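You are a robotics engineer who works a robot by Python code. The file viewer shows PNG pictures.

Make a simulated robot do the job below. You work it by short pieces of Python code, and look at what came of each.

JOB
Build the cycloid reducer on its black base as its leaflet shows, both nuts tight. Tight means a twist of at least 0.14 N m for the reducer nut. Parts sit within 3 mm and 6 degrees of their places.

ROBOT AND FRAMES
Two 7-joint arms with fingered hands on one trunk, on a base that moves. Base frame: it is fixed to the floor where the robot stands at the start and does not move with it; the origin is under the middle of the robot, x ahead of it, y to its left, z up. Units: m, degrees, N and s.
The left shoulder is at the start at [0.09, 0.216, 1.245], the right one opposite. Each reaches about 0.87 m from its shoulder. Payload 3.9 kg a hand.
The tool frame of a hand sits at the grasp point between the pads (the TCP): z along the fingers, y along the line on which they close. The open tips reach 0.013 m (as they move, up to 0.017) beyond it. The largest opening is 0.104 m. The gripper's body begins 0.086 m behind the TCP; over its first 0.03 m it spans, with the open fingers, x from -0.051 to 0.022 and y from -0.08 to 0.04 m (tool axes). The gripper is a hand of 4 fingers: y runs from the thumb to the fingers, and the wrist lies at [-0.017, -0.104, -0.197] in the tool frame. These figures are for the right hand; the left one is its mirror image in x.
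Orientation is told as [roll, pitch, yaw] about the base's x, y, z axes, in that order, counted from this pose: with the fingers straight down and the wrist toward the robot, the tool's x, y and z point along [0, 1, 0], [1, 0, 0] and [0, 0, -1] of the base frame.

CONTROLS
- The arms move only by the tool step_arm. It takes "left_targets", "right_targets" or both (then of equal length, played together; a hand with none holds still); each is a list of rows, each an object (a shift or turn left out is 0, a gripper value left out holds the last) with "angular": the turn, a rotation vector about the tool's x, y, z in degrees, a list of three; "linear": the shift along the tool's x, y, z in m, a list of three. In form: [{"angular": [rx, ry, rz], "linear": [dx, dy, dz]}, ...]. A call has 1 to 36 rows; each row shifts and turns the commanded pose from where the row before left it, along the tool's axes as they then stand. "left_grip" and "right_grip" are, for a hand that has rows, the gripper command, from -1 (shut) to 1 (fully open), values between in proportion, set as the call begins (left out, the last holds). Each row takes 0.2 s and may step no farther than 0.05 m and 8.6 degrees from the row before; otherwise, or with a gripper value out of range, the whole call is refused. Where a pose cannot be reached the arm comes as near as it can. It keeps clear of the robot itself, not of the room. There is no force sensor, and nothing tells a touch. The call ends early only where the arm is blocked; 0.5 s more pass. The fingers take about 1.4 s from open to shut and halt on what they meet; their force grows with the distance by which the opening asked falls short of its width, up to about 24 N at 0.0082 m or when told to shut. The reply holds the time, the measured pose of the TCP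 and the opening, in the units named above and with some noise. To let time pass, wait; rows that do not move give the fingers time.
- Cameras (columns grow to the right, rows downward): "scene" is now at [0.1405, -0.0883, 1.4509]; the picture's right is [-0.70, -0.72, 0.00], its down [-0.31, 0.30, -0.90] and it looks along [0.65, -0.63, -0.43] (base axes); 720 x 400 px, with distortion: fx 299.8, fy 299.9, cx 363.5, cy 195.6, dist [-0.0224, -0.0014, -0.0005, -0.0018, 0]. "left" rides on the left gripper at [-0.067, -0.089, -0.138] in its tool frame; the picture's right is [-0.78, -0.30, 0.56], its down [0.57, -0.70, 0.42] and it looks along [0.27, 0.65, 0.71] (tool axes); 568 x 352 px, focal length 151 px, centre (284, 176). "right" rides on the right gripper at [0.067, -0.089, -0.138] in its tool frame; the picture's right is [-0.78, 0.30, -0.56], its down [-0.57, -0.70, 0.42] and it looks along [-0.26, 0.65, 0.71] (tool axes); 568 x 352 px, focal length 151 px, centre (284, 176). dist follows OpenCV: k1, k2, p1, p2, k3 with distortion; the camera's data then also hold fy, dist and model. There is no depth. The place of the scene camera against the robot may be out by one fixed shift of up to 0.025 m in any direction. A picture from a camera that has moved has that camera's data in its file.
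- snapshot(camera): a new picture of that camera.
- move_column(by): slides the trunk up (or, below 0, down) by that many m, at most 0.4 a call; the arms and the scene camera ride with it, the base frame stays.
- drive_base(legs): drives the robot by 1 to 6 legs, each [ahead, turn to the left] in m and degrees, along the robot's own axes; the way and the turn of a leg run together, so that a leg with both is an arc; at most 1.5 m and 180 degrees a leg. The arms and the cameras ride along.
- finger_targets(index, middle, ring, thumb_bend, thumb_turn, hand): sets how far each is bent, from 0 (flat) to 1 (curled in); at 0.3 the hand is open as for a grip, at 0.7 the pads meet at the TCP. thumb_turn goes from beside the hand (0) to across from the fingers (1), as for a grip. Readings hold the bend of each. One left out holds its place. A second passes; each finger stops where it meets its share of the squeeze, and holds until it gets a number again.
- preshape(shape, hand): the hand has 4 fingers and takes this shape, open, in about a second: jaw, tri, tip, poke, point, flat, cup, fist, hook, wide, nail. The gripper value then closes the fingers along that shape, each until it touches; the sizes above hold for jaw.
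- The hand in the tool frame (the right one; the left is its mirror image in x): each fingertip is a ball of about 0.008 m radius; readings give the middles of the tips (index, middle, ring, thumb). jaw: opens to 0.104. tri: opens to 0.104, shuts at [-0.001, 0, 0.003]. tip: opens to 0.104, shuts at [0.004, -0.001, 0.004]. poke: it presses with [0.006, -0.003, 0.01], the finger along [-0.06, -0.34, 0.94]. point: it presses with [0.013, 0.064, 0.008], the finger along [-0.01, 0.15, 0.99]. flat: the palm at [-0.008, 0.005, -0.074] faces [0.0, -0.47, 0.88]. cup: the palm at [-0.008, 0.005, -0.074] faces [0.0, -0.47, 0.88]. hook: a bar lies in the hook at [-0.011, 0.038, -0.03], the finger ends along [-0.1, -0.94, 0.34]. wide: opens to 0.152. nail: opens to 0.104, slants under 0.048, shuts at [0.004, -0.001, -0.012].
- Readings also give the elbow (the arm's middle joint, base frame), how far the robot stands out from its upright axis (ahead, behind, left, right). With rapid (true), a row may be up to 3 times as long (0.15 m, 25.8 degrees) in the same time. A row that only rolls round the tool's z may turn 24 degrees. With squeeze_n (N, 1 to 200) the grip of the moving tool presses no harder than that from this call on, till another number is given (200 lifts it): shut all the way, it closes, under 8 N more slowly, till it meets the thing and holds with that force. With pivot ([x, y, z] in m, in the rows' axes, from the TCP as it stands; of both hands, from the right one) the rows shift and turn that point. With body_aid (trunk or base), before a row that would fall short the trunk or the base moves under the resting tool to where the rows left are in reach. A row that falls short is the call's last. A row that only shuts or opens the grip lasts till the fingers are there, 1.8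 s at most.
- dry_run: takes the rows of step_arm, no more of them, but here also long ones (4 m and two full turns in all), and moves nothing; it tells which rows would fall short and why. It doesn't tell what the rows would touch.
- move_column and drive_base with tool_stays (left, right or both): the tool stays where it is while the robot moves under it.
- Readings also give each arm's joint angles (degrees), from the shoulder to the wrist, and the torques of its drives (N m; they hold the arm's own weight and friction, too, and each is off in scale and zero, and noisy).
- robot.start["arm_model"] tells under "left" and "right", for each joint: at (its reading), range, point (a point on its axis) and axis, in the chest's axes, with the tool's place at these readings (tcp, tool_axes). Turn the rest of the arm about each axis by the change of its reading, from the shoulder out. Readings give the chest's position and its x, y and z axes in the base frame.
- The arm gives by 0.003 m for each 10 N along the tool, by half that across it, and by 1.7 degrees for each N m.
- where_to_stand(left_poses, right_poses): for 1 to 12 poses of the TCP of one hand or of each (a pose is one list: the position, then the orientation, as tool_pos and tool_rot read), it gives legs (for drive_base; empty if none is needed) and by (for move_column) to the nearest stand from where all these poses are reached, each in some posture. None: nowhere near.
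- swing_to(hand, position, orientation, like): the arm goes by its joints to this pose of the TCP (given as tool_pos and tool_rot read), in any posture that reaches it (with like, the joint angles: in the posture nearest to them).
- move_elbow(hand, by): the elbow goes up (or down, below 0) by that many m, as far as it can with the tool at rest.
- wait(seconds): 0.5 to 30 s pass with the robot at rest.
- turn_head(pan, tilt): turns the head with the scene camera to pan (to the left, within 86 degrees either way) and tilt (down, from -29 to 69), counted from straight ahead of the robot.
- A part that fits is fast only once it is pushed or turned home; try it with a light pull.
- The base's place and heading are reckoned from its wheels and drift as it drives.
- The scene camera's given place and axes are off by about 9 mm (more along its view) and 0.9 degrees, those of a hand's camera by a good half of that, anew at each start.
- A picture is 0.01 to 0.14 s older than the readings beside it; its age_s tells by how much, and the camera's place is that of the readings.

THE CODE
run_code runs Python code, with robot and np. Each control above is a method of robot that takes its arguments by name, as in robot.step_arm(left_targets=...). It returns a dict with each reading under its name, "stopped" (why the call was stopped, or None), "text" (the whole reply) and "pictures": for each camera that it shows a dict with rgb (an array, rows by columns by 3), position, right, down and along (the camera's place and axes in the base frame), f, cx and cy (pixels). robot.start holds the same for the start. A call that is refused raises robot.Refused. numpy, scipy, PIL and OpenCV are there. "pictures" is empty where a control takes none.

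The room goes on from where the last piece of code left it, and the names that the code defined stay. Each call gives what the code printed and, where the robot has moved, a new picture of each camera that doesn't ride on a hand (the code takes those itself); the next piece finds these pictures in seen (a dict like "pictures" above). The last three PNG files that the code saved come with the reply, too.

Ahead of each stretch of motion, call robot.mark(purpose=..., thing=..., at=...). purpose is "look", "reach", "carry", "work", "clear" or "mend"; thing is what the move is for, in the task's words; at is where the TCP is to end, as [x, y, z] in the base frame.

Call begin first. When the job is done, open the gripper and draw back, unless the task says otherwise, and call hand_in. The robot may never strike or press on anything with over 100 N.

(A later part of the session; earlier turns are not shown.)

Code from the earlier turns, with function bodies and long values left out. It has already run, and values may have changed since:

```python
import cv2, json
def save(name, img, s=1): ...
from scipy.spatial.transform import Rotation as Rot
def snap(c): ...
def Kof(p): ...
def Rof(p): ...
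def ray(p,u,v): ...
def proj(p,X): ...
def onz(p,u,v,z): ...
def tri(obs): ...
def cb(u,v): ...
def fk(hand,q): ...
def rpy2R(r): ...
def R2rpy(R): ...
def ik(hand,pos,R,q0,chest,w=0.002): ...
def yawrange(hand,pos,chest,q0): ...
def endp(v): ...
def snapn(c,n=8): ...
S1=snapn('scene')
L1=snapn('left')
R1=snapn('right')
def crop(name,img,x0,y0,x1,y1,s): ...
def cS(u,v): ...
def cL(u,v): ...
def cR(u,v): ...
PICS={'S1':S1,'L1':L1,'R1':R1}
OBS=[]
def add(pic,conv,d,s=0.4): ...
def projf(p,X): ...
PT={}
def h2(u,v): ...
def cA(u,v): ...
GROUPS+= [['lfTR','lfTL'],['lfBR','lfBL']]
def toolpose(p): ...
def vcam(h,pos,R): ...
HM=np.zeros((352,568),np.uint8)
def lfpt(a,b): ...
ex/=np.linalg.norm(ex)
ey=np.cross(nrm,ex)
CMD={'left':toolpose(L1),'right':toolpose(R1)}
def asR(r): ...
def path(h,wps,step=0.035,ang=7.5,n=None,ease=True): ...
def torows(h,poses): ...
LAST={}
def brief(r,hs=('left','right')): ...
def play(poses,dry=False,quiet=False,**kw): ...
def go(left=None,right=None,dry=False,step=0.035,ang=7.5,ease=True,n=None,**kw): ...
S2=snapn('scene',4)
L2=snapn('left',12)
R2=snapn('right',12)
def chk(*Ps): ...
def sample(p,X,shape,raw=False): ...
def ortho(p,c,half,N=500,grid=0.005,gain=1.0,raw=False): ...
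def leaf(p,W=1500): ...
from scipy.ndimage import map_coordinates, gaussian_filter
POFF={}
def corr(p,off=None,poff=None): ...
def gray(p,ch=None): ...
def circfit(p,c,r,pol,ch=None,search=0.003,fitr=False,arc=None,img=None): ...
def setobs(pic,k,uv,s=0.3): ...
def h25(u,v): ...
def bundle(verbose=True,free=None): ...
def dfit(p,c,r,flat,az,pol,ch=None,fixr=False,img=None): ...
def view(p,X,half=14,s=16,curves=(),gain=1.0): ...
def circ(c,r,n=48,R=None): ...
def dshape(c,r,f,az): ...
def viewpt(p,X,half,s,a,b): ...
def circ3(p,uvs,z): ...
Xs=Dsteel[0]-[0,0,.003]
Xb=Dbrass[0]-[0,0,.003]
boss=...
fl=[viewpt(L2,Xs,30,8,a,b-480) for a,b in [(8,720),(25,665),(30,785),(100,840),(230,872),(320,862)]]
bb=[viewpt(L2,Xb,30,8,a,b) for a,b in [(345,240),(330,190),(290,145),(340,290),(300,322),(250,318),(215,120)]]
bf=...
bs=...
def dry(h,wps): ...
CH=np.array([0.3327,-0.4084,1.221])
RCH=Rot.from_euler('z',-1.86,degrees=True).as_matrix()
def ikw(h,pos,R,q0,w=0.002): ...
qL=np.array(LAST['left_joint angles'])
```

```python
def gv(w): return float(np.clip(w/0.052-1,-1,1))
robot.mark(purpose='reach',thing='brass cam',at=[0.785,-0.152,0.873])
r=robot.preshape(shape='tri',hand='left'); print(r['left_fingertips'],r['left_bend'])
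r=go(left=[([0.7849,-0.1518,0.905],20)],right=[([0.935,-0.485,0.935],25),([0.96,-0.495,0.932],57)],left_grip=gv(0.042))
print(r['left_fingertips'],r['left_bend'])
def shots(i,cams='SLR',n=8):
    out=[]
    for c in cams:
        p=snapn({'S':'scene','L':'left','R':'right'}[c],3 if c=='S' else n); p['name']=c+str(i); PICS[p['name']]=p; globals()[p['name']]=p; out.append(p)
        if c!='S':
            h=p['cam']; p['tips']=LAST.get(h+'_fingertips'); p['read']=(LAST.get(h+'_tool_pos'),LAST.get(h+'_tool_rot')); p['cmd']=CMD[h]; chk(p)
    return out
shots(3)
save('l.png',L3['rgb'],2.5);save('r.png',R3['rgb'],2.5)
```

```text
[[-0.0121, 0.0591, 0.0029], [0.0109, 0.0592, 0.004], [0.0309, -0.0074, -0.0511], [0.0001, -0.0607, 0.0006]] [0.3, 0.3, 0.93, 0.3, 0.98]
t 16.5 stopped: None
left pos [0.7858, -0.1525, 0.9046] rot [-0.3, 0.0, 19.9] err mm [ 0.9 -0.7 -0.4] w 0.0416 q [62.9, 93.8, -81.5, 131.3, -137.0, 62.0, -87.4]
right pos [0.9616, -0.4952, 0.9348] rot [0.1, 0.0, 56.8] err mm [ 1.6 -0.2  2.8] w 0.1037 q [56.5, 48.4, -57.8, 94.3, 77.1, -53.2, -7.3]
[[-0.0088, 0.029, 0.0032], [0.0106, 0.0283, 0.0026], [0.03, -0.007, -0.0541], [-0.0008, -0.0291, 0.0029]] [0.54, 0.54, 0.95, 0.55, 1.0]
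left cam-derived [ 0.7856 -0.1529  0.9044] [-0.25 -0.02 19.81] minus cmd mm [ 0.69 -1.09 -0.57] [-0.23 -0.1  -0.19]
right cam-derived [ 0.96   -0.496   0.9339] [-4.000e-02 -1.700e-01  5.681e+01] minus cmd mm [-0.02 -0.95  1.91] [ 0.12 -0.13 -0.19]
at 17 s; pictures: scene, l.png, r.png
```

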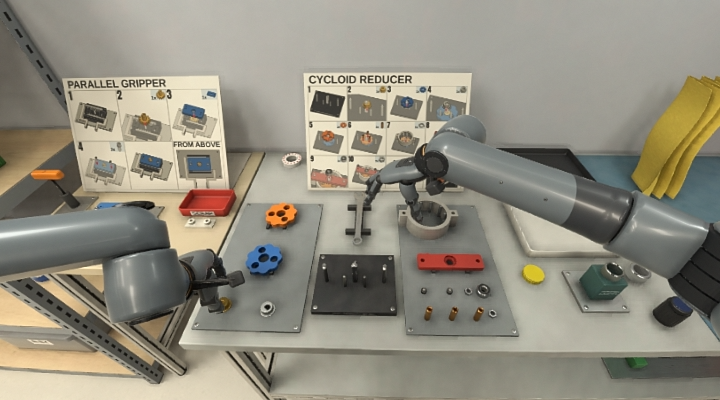

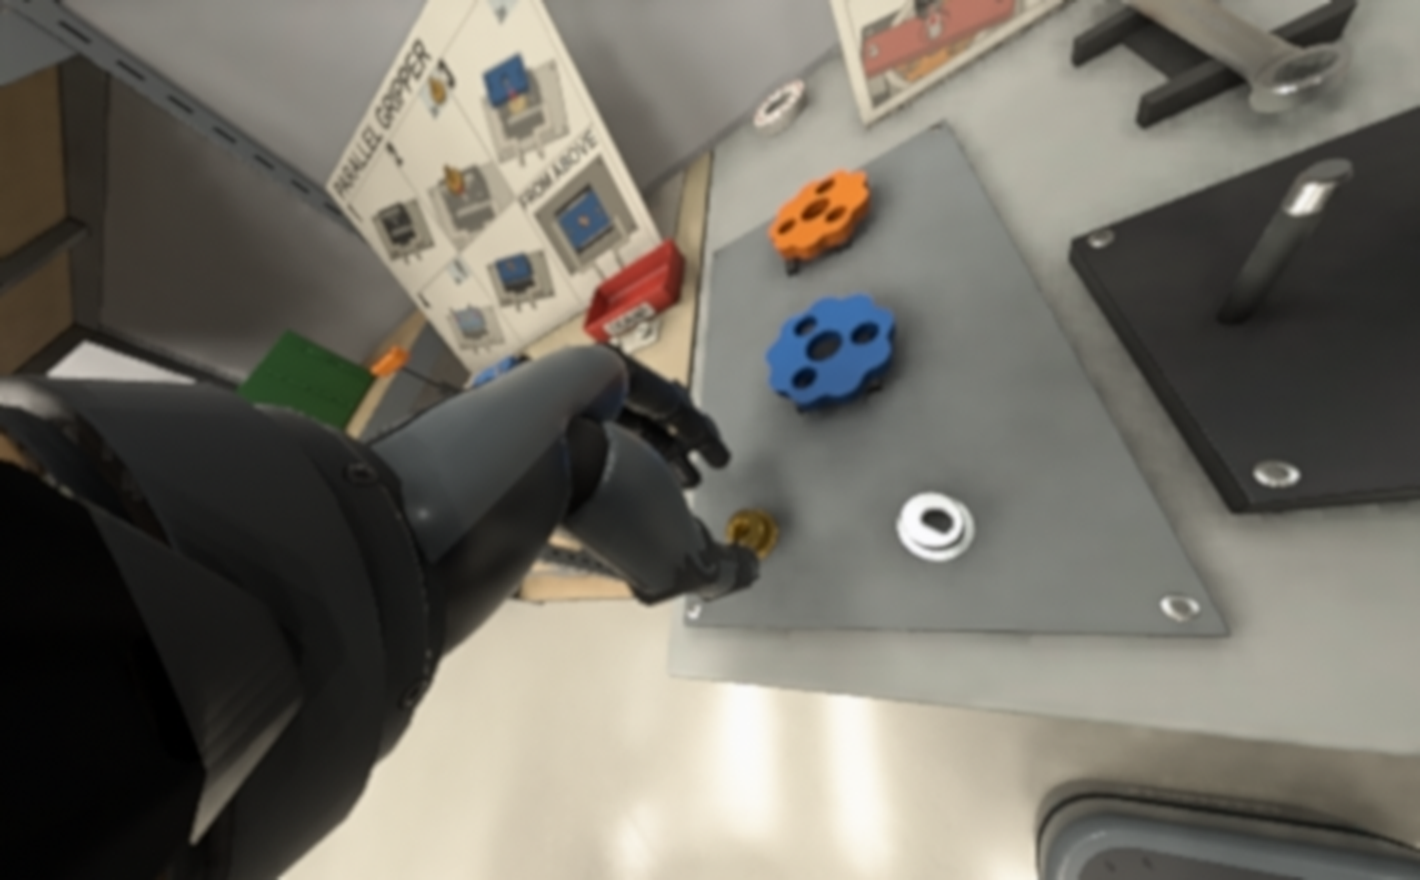

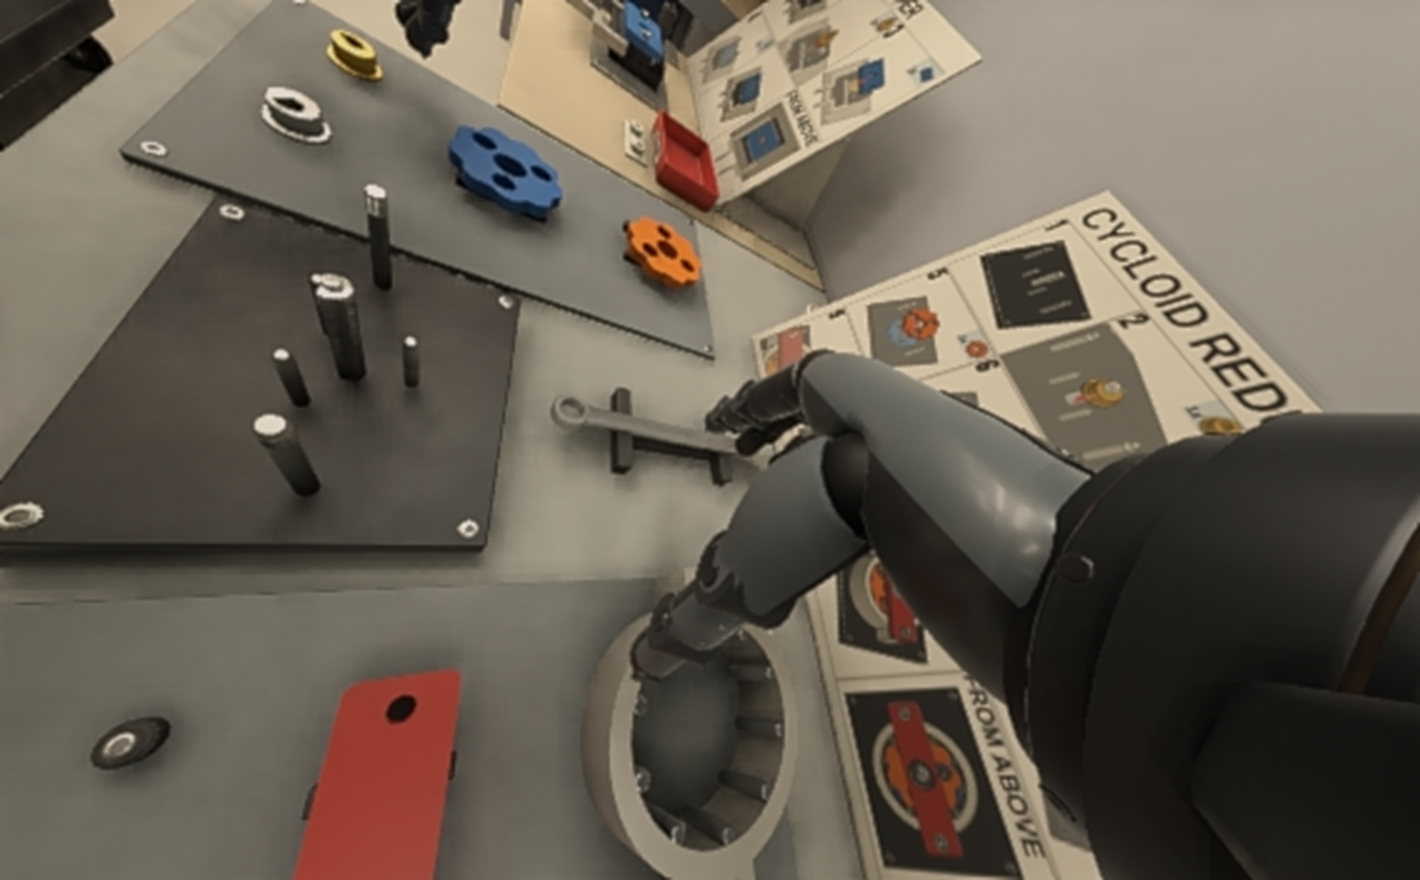

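```python
BLUE=(-0.6,0.3,1.0); ORNG=(1.0,0.2,-0.6)
CAT={}
for n in ('bsBL','bsBR','bsFL','bsFR','mLFL','mLFR','mRFL','mRFR'): CAT[n]=(0.004,1,None,0.5)
for n in ('pinL','pinR','pinB'): CAT[n]=(0.0018,1,None,0.3)
for n in ('studL','studR'): CAT[n]=(0.0032,1,None,0.35)
CAT['blue']=(0.011,-1,BLUE,0.2);CAT['orange']=(0.011,-1,ORNG,0.2)
for nm,azs,ch in (('blue',(22,-98,142),BLUE),('orange',(-29,91,-149),ORNG)):
    for i,a in enumerate(azs):
        PT[nm+str(i)]=PT[nm]+0.0225*np.array([np.cos(np.radians(a)),np.sin(np.radians(a)),0]); CAT[nm+str(i)]=(0.0075,-1,ch,0.2)
    GROUPS.append([nm]+[nm+str(i) for i in range(3)])
CAT['barL']=CAT['barR']=(0.0042,-1,(1,0,0),0.25); CAT['ringL']=CAT['ringR']=(0.0042,-1,None,0.3)
def auto(p,names,spx=2.5,thr=2.2,show=True):
    q=corr(p); tiles=[]; H,W=p['f32'].shape[:2]
    for n in names:
        r,pol,ch,sg=CAT[n]; X=PT[n]; dep=np.dot(X-q['position'],q['along'])
        if dep<0.03: continue
        uv=projf(q,circ(X,r*1.1,12))
        if uv.min()<1 or uv[:,0].max()>W-2 or uv[:,1].max()>H-2: continue
        c,_,s=circfit(p,X,r,pol,ch,search=spx*dep/q['f'])
        if s>thr: setobs(p['name'],n,projf(q,c)[0],sg*(1.3 if p['cam']=='left' else 1))
        else: OBS[:]=[o for o in OBS if not (o[0]==p['name'] and o[1]==n)]
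        hf=max(5,np.ptp(uv,axis=0).max()*.7+1); im=view(p,c,hf,60/hf,[circ(c,r,24)])[:119,:119].copy()
        cv2.putText(im,'%s %.1f'%(n,s),(1,10),0,.38,(255,255,0) if s>thr else (255,0,0),1); tiles.append(im)
    return tiles
def mosaic(tiles,w=12):
    tiles=list(tiles)+[np.zeros_like(tiles[0])]*(-len(tiles)%w)
    return np.vstack([np.hstack(tiles[i:i+w]) for i in range(0,len(tiles),w)])
bl=['blue','blue0','blue1','blue2'];og=['orange','orange0','orange1','orange2'];bs=['bsBL','bsBR','bsFL','bsFR'];pins=['pinL','pinR','pinB'];st=['studL','studR']
T=[]
T+=auto(S1,bl+og+bs+st+['mLFL','mLFR','mRFL','mRFR','barL','barR','ringL','ringR'],1.2)
T+=auto(L1,bl+bs+pins+['studL','barL','barR','ringL','ringR'],1.2)
T+=auto(R1,og+['bsBL','bsBR','bsFR','mRFL','mRFR','barL','barR','ringL','ringR'],1.2)
T+=auto(L2,bl+og+['bsBL','mLFL'],1.5)
T+=auto(R2,og+['bsBL','bsBR','barL','barR']+pins+st,2)
T+=auto(L3,bl+og+['bsBL','bsFL','mLFR'],3)
T+=auto(R3,bl+og+bs+pins+st+['mLFR','barL'],3)
save('a.png',mosaic(T))
```

```text
at 17 s; pictures: a.png
```

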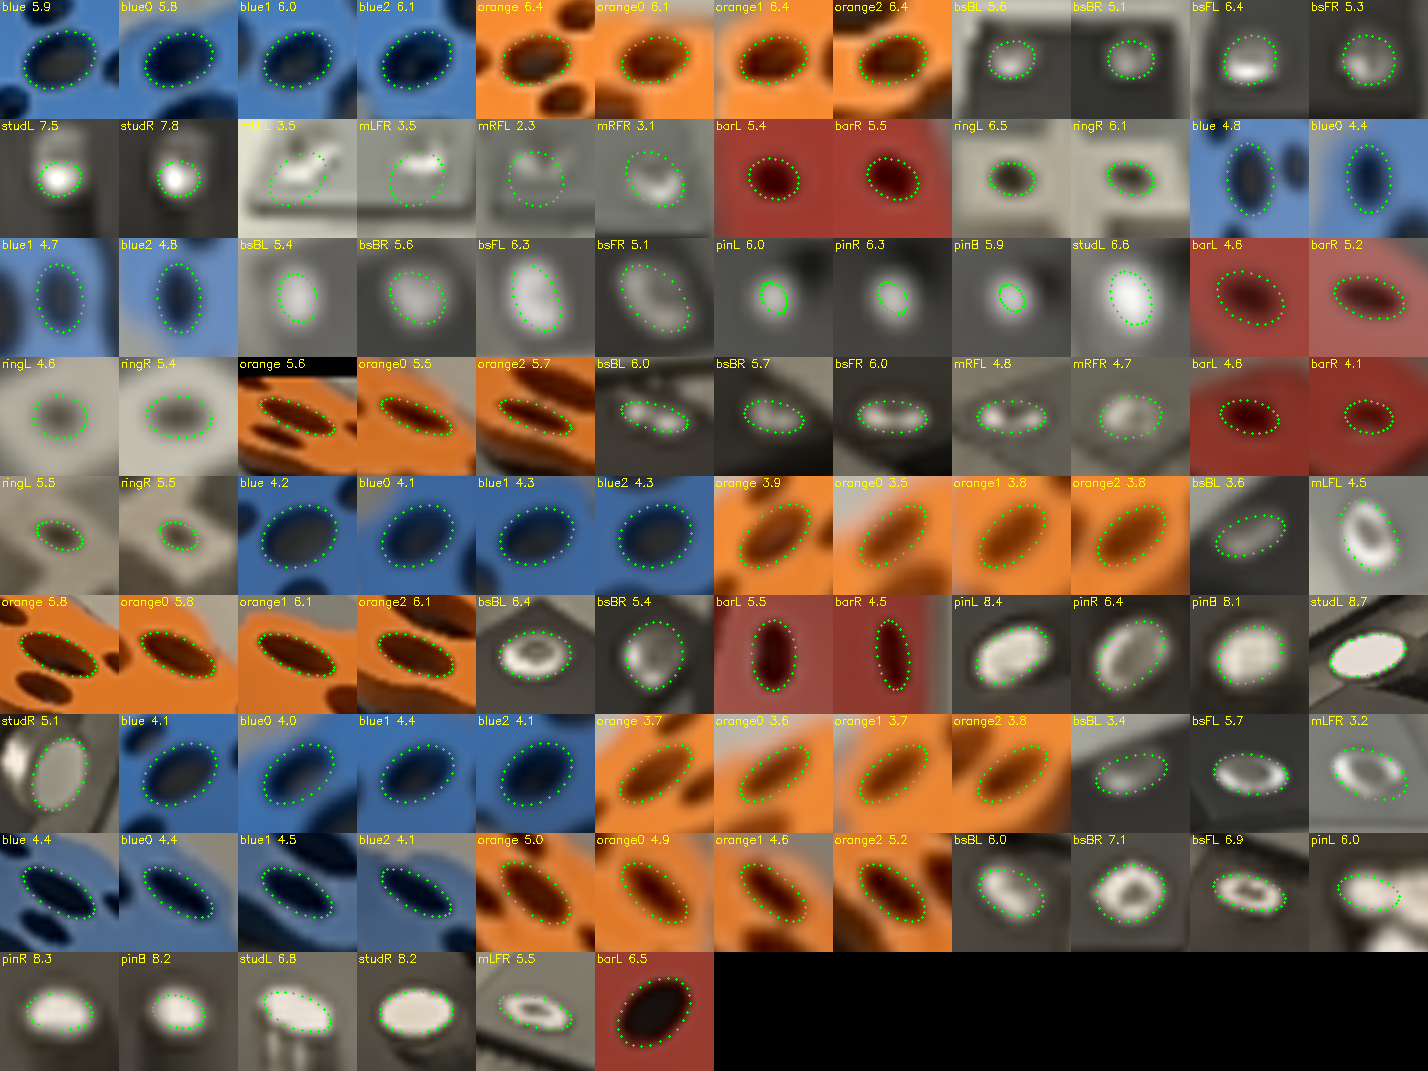

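```python
def drop(pic,*ns): OBS[:]=[o for o in OBS if not (o[0]==pic and o[1] in ns)]
drop('S1','mLFL','mLFR','mRFL','mRFR','studL','studR','shaft'); drop('L1','shaft');drop('R1','shaft','studR'); drop('L3','mLFR')
add('R3',h25,{'cLBR':(713,357),'lfTL':(1108,191),'lfBL':(752,335),'cbBR':(485,543),'cbBL':(521,300)},0.6)
add('L3',h25,{'cLBR':(946,121),'cbBL':(1072,240),'lfBL':(864,127)},0.8)
CAT['barL']=CAT['barR']=(0.0039,-1,(1,0,0),0.25); CAT['ringL']=CAT['ringR']=(0.0039,-1,None,0.3)
LF=[PT['lfTL'],PT['lfTR'],PT['lfBR'],PT['lfBL']]
def patch(p,X,half=0.035,N=70):
    t=(np.arange(N)+.5)/N*2*half-half; A,B=np.meshgrid(t,t); P=X+A.ravel()[:,None]*ex+B.ravel()[:,None]*ey
    uv=projf(corr(p),P); H,W=p['f32'].shape[:2]; ok=uv.min()>0 and uv[:,0].max()<W-1 and uv[:,1].max()<H-1
    if ok and p['cam']!='scene':
        m=HM if p['cam']=='right' else HM[:,::-1]; ok=m[uv[:,1].astype(int),uv[:,0].astype(int)].max()==0
    return (gaussian_filter(sample(p,P,(N,N)).mean(2),1.5) if ok else None)
ex=(LF[1]-LF[0]);ex/=np.linalg.norm(ex);nrm=np.cross(LF[1]-LF[0],LF[0]-LF[3]);nrm/=np.linalg.norm(nrm);ey=np.cross(nrm,ex)
LP={'lp%d%d'%(i,j):lfpt(a,b) for i,b in enumerate((0.24,0.53,0.83)) for j,a in enumerate((0.14,0.38,0.62,0.86))}
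for k in ('lp22','lp23'): LP.pop(k)
LREF={k:patch(S2,X) for k,X in LP.items()}
for k,X in LP.items(): setobs('S2',k,projf(corr(S2),X)[0],0.2); PT[k]=X.copy()
def autoleaf(p):
    n=0
    for k in LP:
        X=PT[k].copy(); b=patch(p,X)
        if b is None: continue
        try:
            M=np.eye(2,3,dtype=np.float32); cc,M=cv2.findTransformECC(LREF[k][8:-8,8:-8].copy(),b,np.array([[1,0,8],[0,1,8]],np.float32),cv2.MOTION_TRANSLATION,(3,50,1e-5),None,1)
        except cv2.error: continue
        if cc>0.9: setobs(p['name'],k,projf(corr(p),X+(M[0,2]-8)*.001*ex+(M[1,2]-8)*.001*ey)[0],0.25); n+=1
    return n
print([autoleaf(p) for p in (S1,L1,R1,L2,R2,L3,R3)])
auto(S2,bl+og+bs,1.2)
bundle()
def show(ns): print('; '.join('%s %s'%(n,PT[n].round(4)) for n in ns))
show(bl+og+bs+pins+st+['cLBR','cbBL','cbBR'])
print('pins centre',np.mean([PT[n] for n in pins],0).round(4),'studs mid',np.mean([PT[n] for n in st],0).round(4),np.linalg.norm(PT['studL']-PT['studR']), 'screws',np.mean([PT[n] for n in bs],0).round(4))
```

```text
[7, 7, 7, 1, 6, 0, 1]
scene [ 4.4 13.1 13. ] [ 0.62  0.27 -1.06] sd [1.4 2.5 2.1] [0.12 0.12 0.09]
left [ 0.3  3.4 -2.9] [-0.09  0.23  0.36] sd [1.7 1.4 2.1] [0.09 0.13 0.1 ]
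right [2.7 0.4 0.7] [-0.   -0.04  0.07] sd [1.7 1.4 2.1] [0.12 0.08 0.08]
S1 rms 0.2 [ 0.1 -0.  -0. ] [ 0.   -0.   -0.01] []
L1 rms 0.22 [-0.2  0.1 -0.2] [0.01 0.02 0.  ] [('studR', [0.31, 1.05])]
R1 rms 0.26 [ 0.  -0.   0.4] [-0.05  0.04  0.01] [('lfBR', [-0.19, 1.4])]
R2 rms 0.19 [ 0.  0. -0.] [ 0.04 -0.04 -0.01] []
L2 rms 0.19 [ 0. -0. -0.] [ 0.01 -0.01  0.01] []
L3 rms 0.27 [ 0.1 -0.   0.3] [-0.02 -0.01 -0.01] []
R3 rms 0.25 [ 0.  -0.  -0.3] [ 0.01 -0.01  0.  ] []
S2 rms 0.5 [-0.1  0.  -0. ] [0. 0. 0.] [('bsBR', [2.7, 1.8])]
blue [ 0.8793 -0.2145  0.8783]; blue0 [ 0.9002 -0.2064  0.8784]; blue1 [ 0.8758 -0.2366  0.8783]; blue2 [ 0.862  -0.2004  0.8783]; orange [ 1.0093 -0.2298  0.8781]; orange0 [ 1.0287 -0.2409  0.8781]; orange1 [ 1.0089 -0.2074  0.8782]; orange2 [ 0.9899 -0.2414  0.8781]; bsBL [ 0.882  -0.3376  0.8685]; bsBR [ 0.8719 -0.4809  0.8686]; bsFL [ 0.7687 -0.3295  0.8686]; bsFR [ 0.7579 -0.4733  0.8686]; pinL [ 0.8104 -0.3854  0.902 ]; pinR [ 0.8077 -0.4241  0.9019]; pinB [ 0.8426 -0.4071  0.9019]; studL [ 0.8245 -0.349   0.9232]; studR [ 0.8164 -0.4626  0.9232]; cLBR [ 1.0546 -0.3266  0.8594]; cbBL [ 0.8904 -0.3309  0.8674]; cbBR [ 0.879  -0.4889  0.8675]
pins centre [ 0.8202 -0.4056  0.9019] studs mid [ 0.8205 -0.4058  0.9232] 0.11387372434218816 screws [ 0.8201 -0.4053  0.8686]
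at 17 s; pictures: none, as the robot has not moved
```

```python
drop('S2','bsBR');drop('L1','studR');drop('R1','lfBR')
def tipsW(p):
    a,R=toolpose(p); e=POFF.get(p['name'],np.zeros(6)); return a+e[:3]+np.array(p['tips'])@R.T
def ball(p,c,r=0.008):
    q=corr(p); w=c-q['position'];w/=np.linalg.norm(w); a=np.cross(w,[0,0,1.]);a/=np.linalg.norm(a); return circ(c,r,32,np.c_[a,np.cross(w,a),w])
c0=circfit(L2,[0.7845,-0.153,0.8612],0.0143,1); print('flange L2',c0)
D=dfit(L2,Dbrass[0],0.006,0.0035,216,-1);print(D)
cb_=c0[0]
cam_=[circ(cb_,0.014),circ([cb_[0],cb_[1],0.871],0.011),dshape(*D[:4])]
TW=tipsW(L3);print(TW)
save('a.png',np.hstack([view(L3,cb_+[0,0,.03],36,10,cam_+[np.vstack([ball(L3,t) for t in TW[[0,1,3]]])],1.5),view(R3,cb_+[0,0,.02],30,12,cam_+[np.vstack([ball(R3,t) for t in TW[[0,1,3]]])],1.5)]))
save('b.png',view(S3,cb_+[0,0,.02],25,16,cam_+[np.vstack([ball(S3,t) for t in TW[[0,1,3]]])],1.5))
```

```text
flange L2 (array([ 0.78497495, -0.15349114,  0.8612    ]), 0.0143, np.float64(5.709187030792236))
(array([ 0.78364, -0.1513 ,  0.8705 ]), np.float64(0.00561), np.float64(0.00373), np.float64(216.3), np.float32(7.17))
[[ 0.81591019 -0.15138828  0.90155007]
 [ 0.80867472 -0.13337181  0.90206471]
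 [ 0.76878908 -0.12685734  0.95866893]
 [ 0.75853757 -0.16355468  0.90179836]]
at 17 s; pictures: a.png, b.png
```

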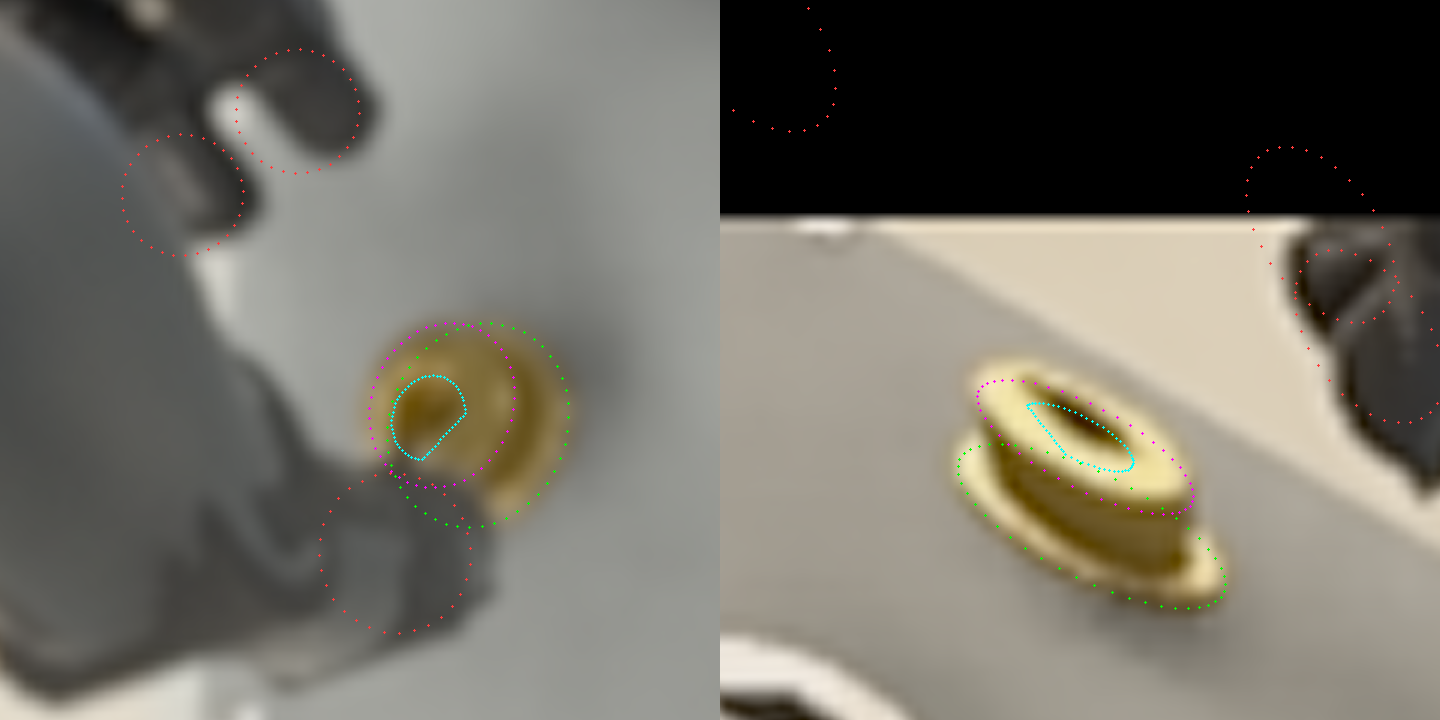

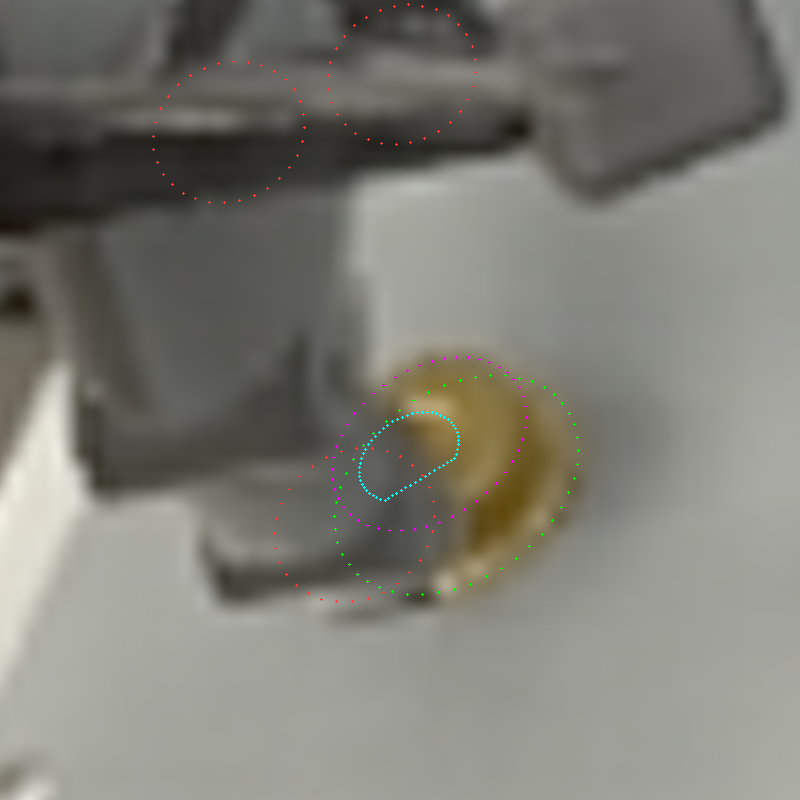

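```python
r=go(left=[([0.7835,-0.1518,0.878],20)],step=0.012)
print(r['left_fingertips'],r['left_bend'],r['left_joint torques'])
shots(4)
TW=tipsW(L4);print(TW)
cam_=[circ(cb_,0.014),circ([cb_[0],cb_[1],0.8725],0.011)]
save('a.png',np.hstack([view(L4,cb_+[0,0,.012],36,10,cam_+[np.vstack([ball(L4,t) for t in TW[[0,1,3]]])],1.5),view(R4,cb_+[0,0,.01],40,9,cam_+[np.vstack([ball(R4,t) for t in TW[[0,1,3]]])],1.5)]))
```

```text
t 17.6 stopped: None
left pos [0.7848, -0.1514, 0.8786] rot [-0.3, 0.1, 19.6] err mm [1.3 0.4 0.6] w 0.0418 q [60.2, 90.9, -82.7, 129.4, -141.4, 61.2, -84.9]
[[-0.0088, 0.029, 0.0032], [0.0106, 0.0283, 0.0026], [0.03, -0.007, -0.0541], [-0.0008, -0.0291, 0.0029]] [0.54, 0.54, 0.95, 0.55, 1.0] [7.72, 6.28, 6.62, 1.18, -0.02, -0.23, -0.11]
left cam-derived [ 0.7847 -0.1524  0.8786] [-0.32  0.   19.71] minus cmd mm [ 1.17 -0.57  0.63] [-0.3  -0.1  -0.29]
right cam-derived [ 0.9597 -0.4962  0.9339] [-4.000e-02 -1.400e-01  5.671e+01] minus cmd mm [-0.3  -1.18  1.87] [ 0.09 -0.11 -0.29]
[[ 0.81494562 -0.15089722  0.87547281]
 [ 0.80774407 -0.13286654  0.87596528]
 [ 0.76786698 -0.12620885  0.93255886]
 [ 0.75755016 -0.16295519  0.87573175]]
at 18 s; pictures: scene, a.png
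```

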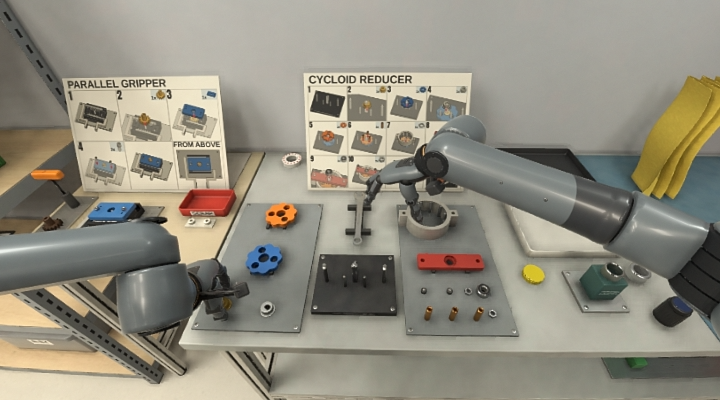

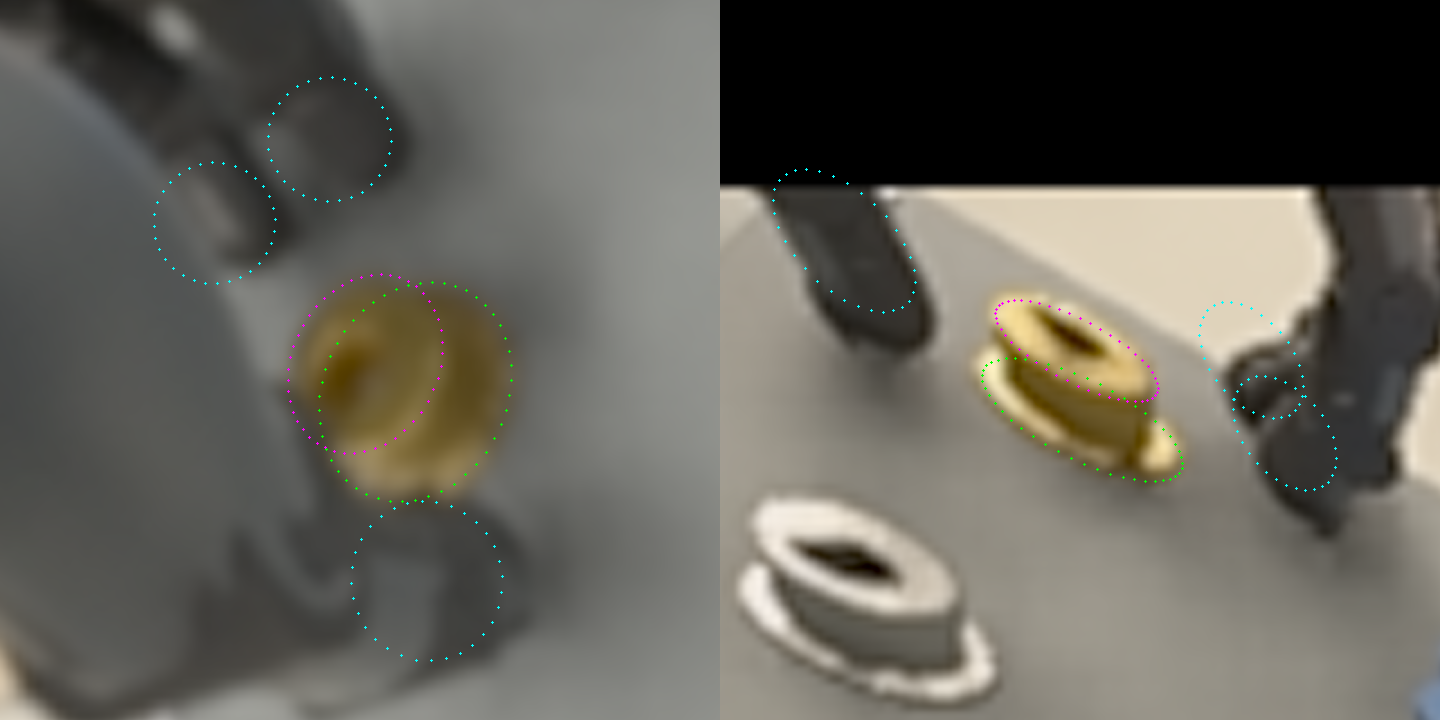

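```python
def rel(h,d,yaw=0): 
    return (CMD[h][0]+np.array(d,float), Rot.from_euler('z',yaw,degrees=True).as_matrix()@CMD[h][1])
def fing(h): print('tips',LAST[h+'_fingertips'],'bend',LAST[h+'_bend'],'tq',LAST[h+'_joint torques'])
def cp(h):
    p=snap(h);p['cam']=h;chk(p);return toolpose(p)
r=go(left=[rel('left',[0,0,-0.004])]); fing('left'); cp('left')
```

```text
t 18.2 stopped: None
left pos [0.7851, -0.1518, 0.8783] rot [-0.4, 0.1, 19.8] err mm [1.6 0.  4.3] w 0.0423 q [60.1, 90.7, -82.6, 129.1, -141.3, 61.0, -85.0]
tips [[-0.0088, 0.029, 0.0032], [0.0106, 0.0283, 0.0026], [0.03, -0.007, -0.0541], [0.0004, -0.0308, 0.0032]] bend [0.54, 0.54, 0.95, 0.54, 1.0] tq [6.47, 3.91, 3.62, 1.04, 0.18, -0.23, -0.19]
left cam-derived [ 0.785  -0.1528  0.8784] [-0.43  0.08 19.75] minus cmd mm [ 1.51 -1.04  4.38] [-0.43 -0.07 -0.25]
at 18 s; pictures: scene
```

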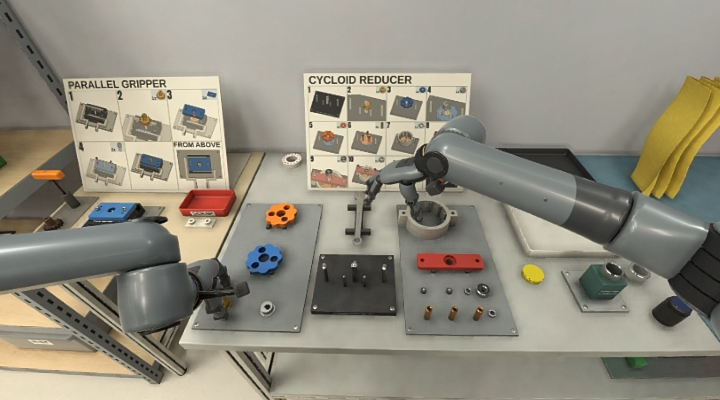

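```python
r=go(left=[rel('left',[0,0,0.005])],quiet=True)
r=go(left=[rel('left',[0,0,0])],left_grip=-1,squeeze_n=12); fing('left')
shots(5)
TW=tipsW(L5);print(TW)
save('a.png',np.hstack([view(L5,cb_+[0,0,.012],36,10,cam_,1.5),view(R5,cb_+[0,0,.01],40,9,cam_,1.5)]))
```

```text
t 19.6 stopped: None
left pos [0.7856, -0.1535, 0.8787] rot [-0.2, 0.0, 19.7] err mm [ 2.1 -1.7 -0.3] w 0.0251 q [60.2, 90.7, -82.5, 129.3, -141.2, 61.3, -85.0]
tips [[-0.0079, 0.0179, 0.0038], [0.0112, 0.0212, 0.0038], [0.03, -0.007, -0.0541], [0.0006, -0.0229, 0.0031]] bend [0.61, 0.6, 0.95, 0.59, 1.0] tq [7.45, 5.8, 6.44, 0.85, -0.07, 0.14, -0.13]
left cam-derived [ 0.7852 -0.1525  0.8793] [-0.32  0.02 19.67] minus cmd mm [ 1.69 -0.74  0.29] [-0.31 -0.09 -0.33]
right cam-derived [ 0.9594 -0.4955  0.9351] [ 0.   -0.14 56.83] minus cmd mm [-0.57 -0.51  3.11] [ 0.12 -0.07 -0.17]
[[ 0.80470713 -0.15397473  0.87552611]
 [ 0.8013861  -0.13487868  0.87541764]
 [ 0.76841753 -0.12635333  0.93322319]
 [ 0.76342563 -0.15969918  0.87619561]]
at 20 s; pictures: scene, a.png
```

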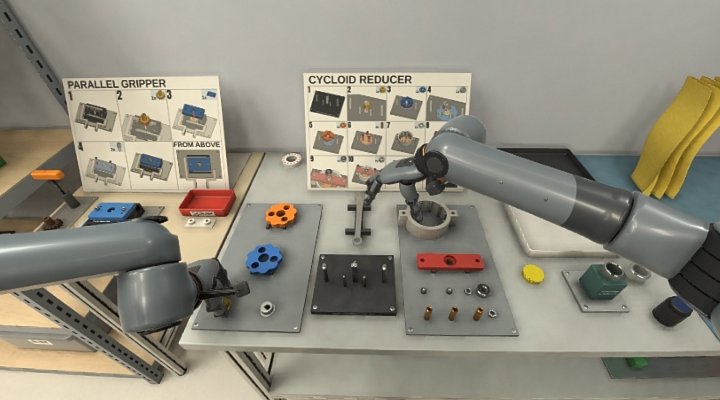

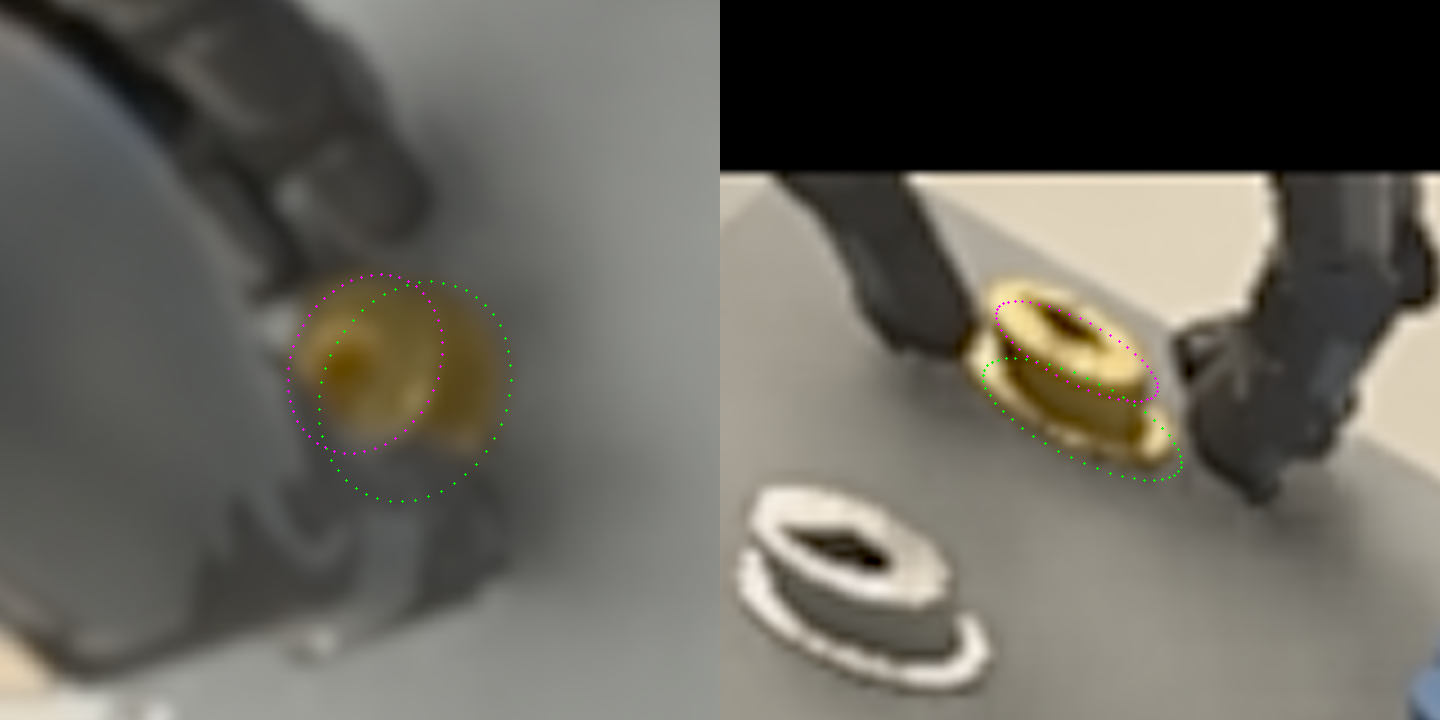

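```python
r=robot.wait(seconds=0.6); brief(r,['left']); fing('left')
shots(6,'LR')
save('a.png',np.hstack([view(L6,cb_+[0,0,.012],26,14,[],1.8),view(R6,cb_+[0,0,.01],26,14,[],1.8)]))
```

```text
t 20.2 stopped: None
left pos [0.7874, -0.1533, 0.8792] rot [-0.2, -0.1, 19.7] err mm [ 3.9 -1.5  0.2] w 0.0155 q [60.1, 90.7, -82.5, 129.3, -141.4, 61.3, -84.9]
tips [[-0.0075, 0.0115, 0.0036], [0.0112, 0.0136, 0.0036], [0.03, -0.007, -0.0541], [0.0007, -0.0206, 0.003]] bend [0.67, 0.66, 0.95, 0.6, 1.0] tq [7.39, 6.29, 5.65, 2.33, 0.07, 0.2, -0.06]
left cam-derived [ 0.7856 -0.1526  0.8794] [-0.23 -0.08 19.72] minus cmd mm [ 2.06 -0.79  0.35] [-0.19 -0.15 -0.28]
right cam-derived [ 0.9598 -0.4953  0.9347] [ 3.000e-02 -1.100e-01  5.684e+01] minus cmd mm [-0.17 -0.31  2.74] [ 0.11 -0.03 -0.16]
at 20 s; pictures: scene, a.png
```

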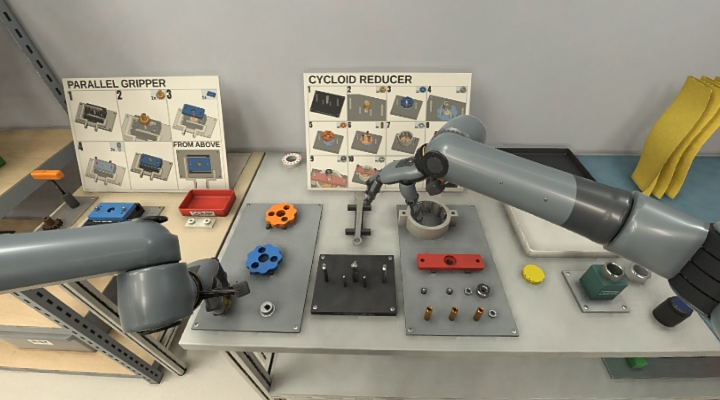

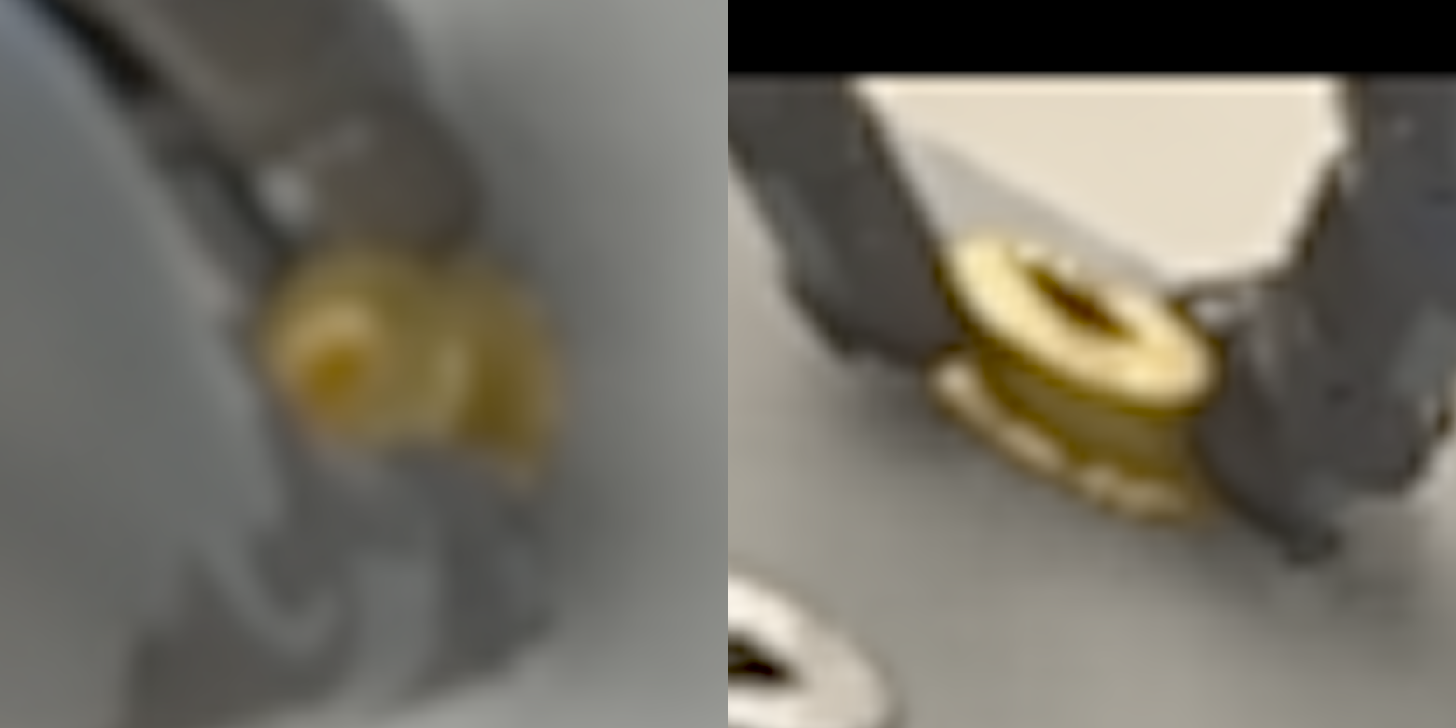

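```python
AX=np.array([0.8203,-0.4056,0]); YAW=-4.1
Z=lambda z:np.array([0,0,z])
save('b.png',np.hstack([view(R3,AX+Z(.918),16,22,[dshape(AX+Z(.916),.006,.003,176),dshape(AX+Z(.920),.0048,.002,176),circ(AX+Z(.928),.003)],1.3),view(R3,AX+Z(.918),16,22,[],1.3)]))
robot.mark(purpose='carry',thing='brass cam',at=[0.821,-0.408,0.92])
p0=CMD['left'][0]
r=go(left=[(p0+Z(.03),20),([0.795,-0.24,0.965],8),([0.817,-0.38,0.968],-15),([0.8197,-0.4072,0.958],-20.4)],step=0.03); fing('left')
shots(7,'LR')
save('l.png',L7['rgb'],2.5);save('r.png',R7['rgb'],2.5)
```

```text
t 23.2 stopped: None
left pos [0.8186, -0.4084, 0.9565] rot [-0.2, -0.1, -20.6] err mm [-1.1 -1.2 -1.5] w 0.0132 q [75.9, 57.5, -76.5, 116.7, -127.2, 63.2, -113.6]
tips [[-0.0084, 0.0115, 0.0051], [0.0107, 0.0117, 0.0029], [0.0306, -0.0058, -0.0637], [0.0009, -0.0188, 0.003]] bend [0.67, 0.67, 1.0, 0.62, 1.0] tq [12.37, 4.57, 10.22, 0.54, -0.04, -0.38, -0.05]
left cam-derived [ 0.8167 -0.409   0.9568] [ -0.13  -0.15 -20.56] minus cmd mm [-3.   -1.8  -1.23] [-0.18 -0.09 -0.16]
right cam-derived [ 0.9598 -0.4951  0.9347] [ 2.000e-02 -1.100e-01  5.685e+01] minus cmd mm [-0.15 -0.11  2.75] [ 0.1  -0.04 -0.15]
at 23 s; pictures: scene, b.png, l.png, r.png
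```

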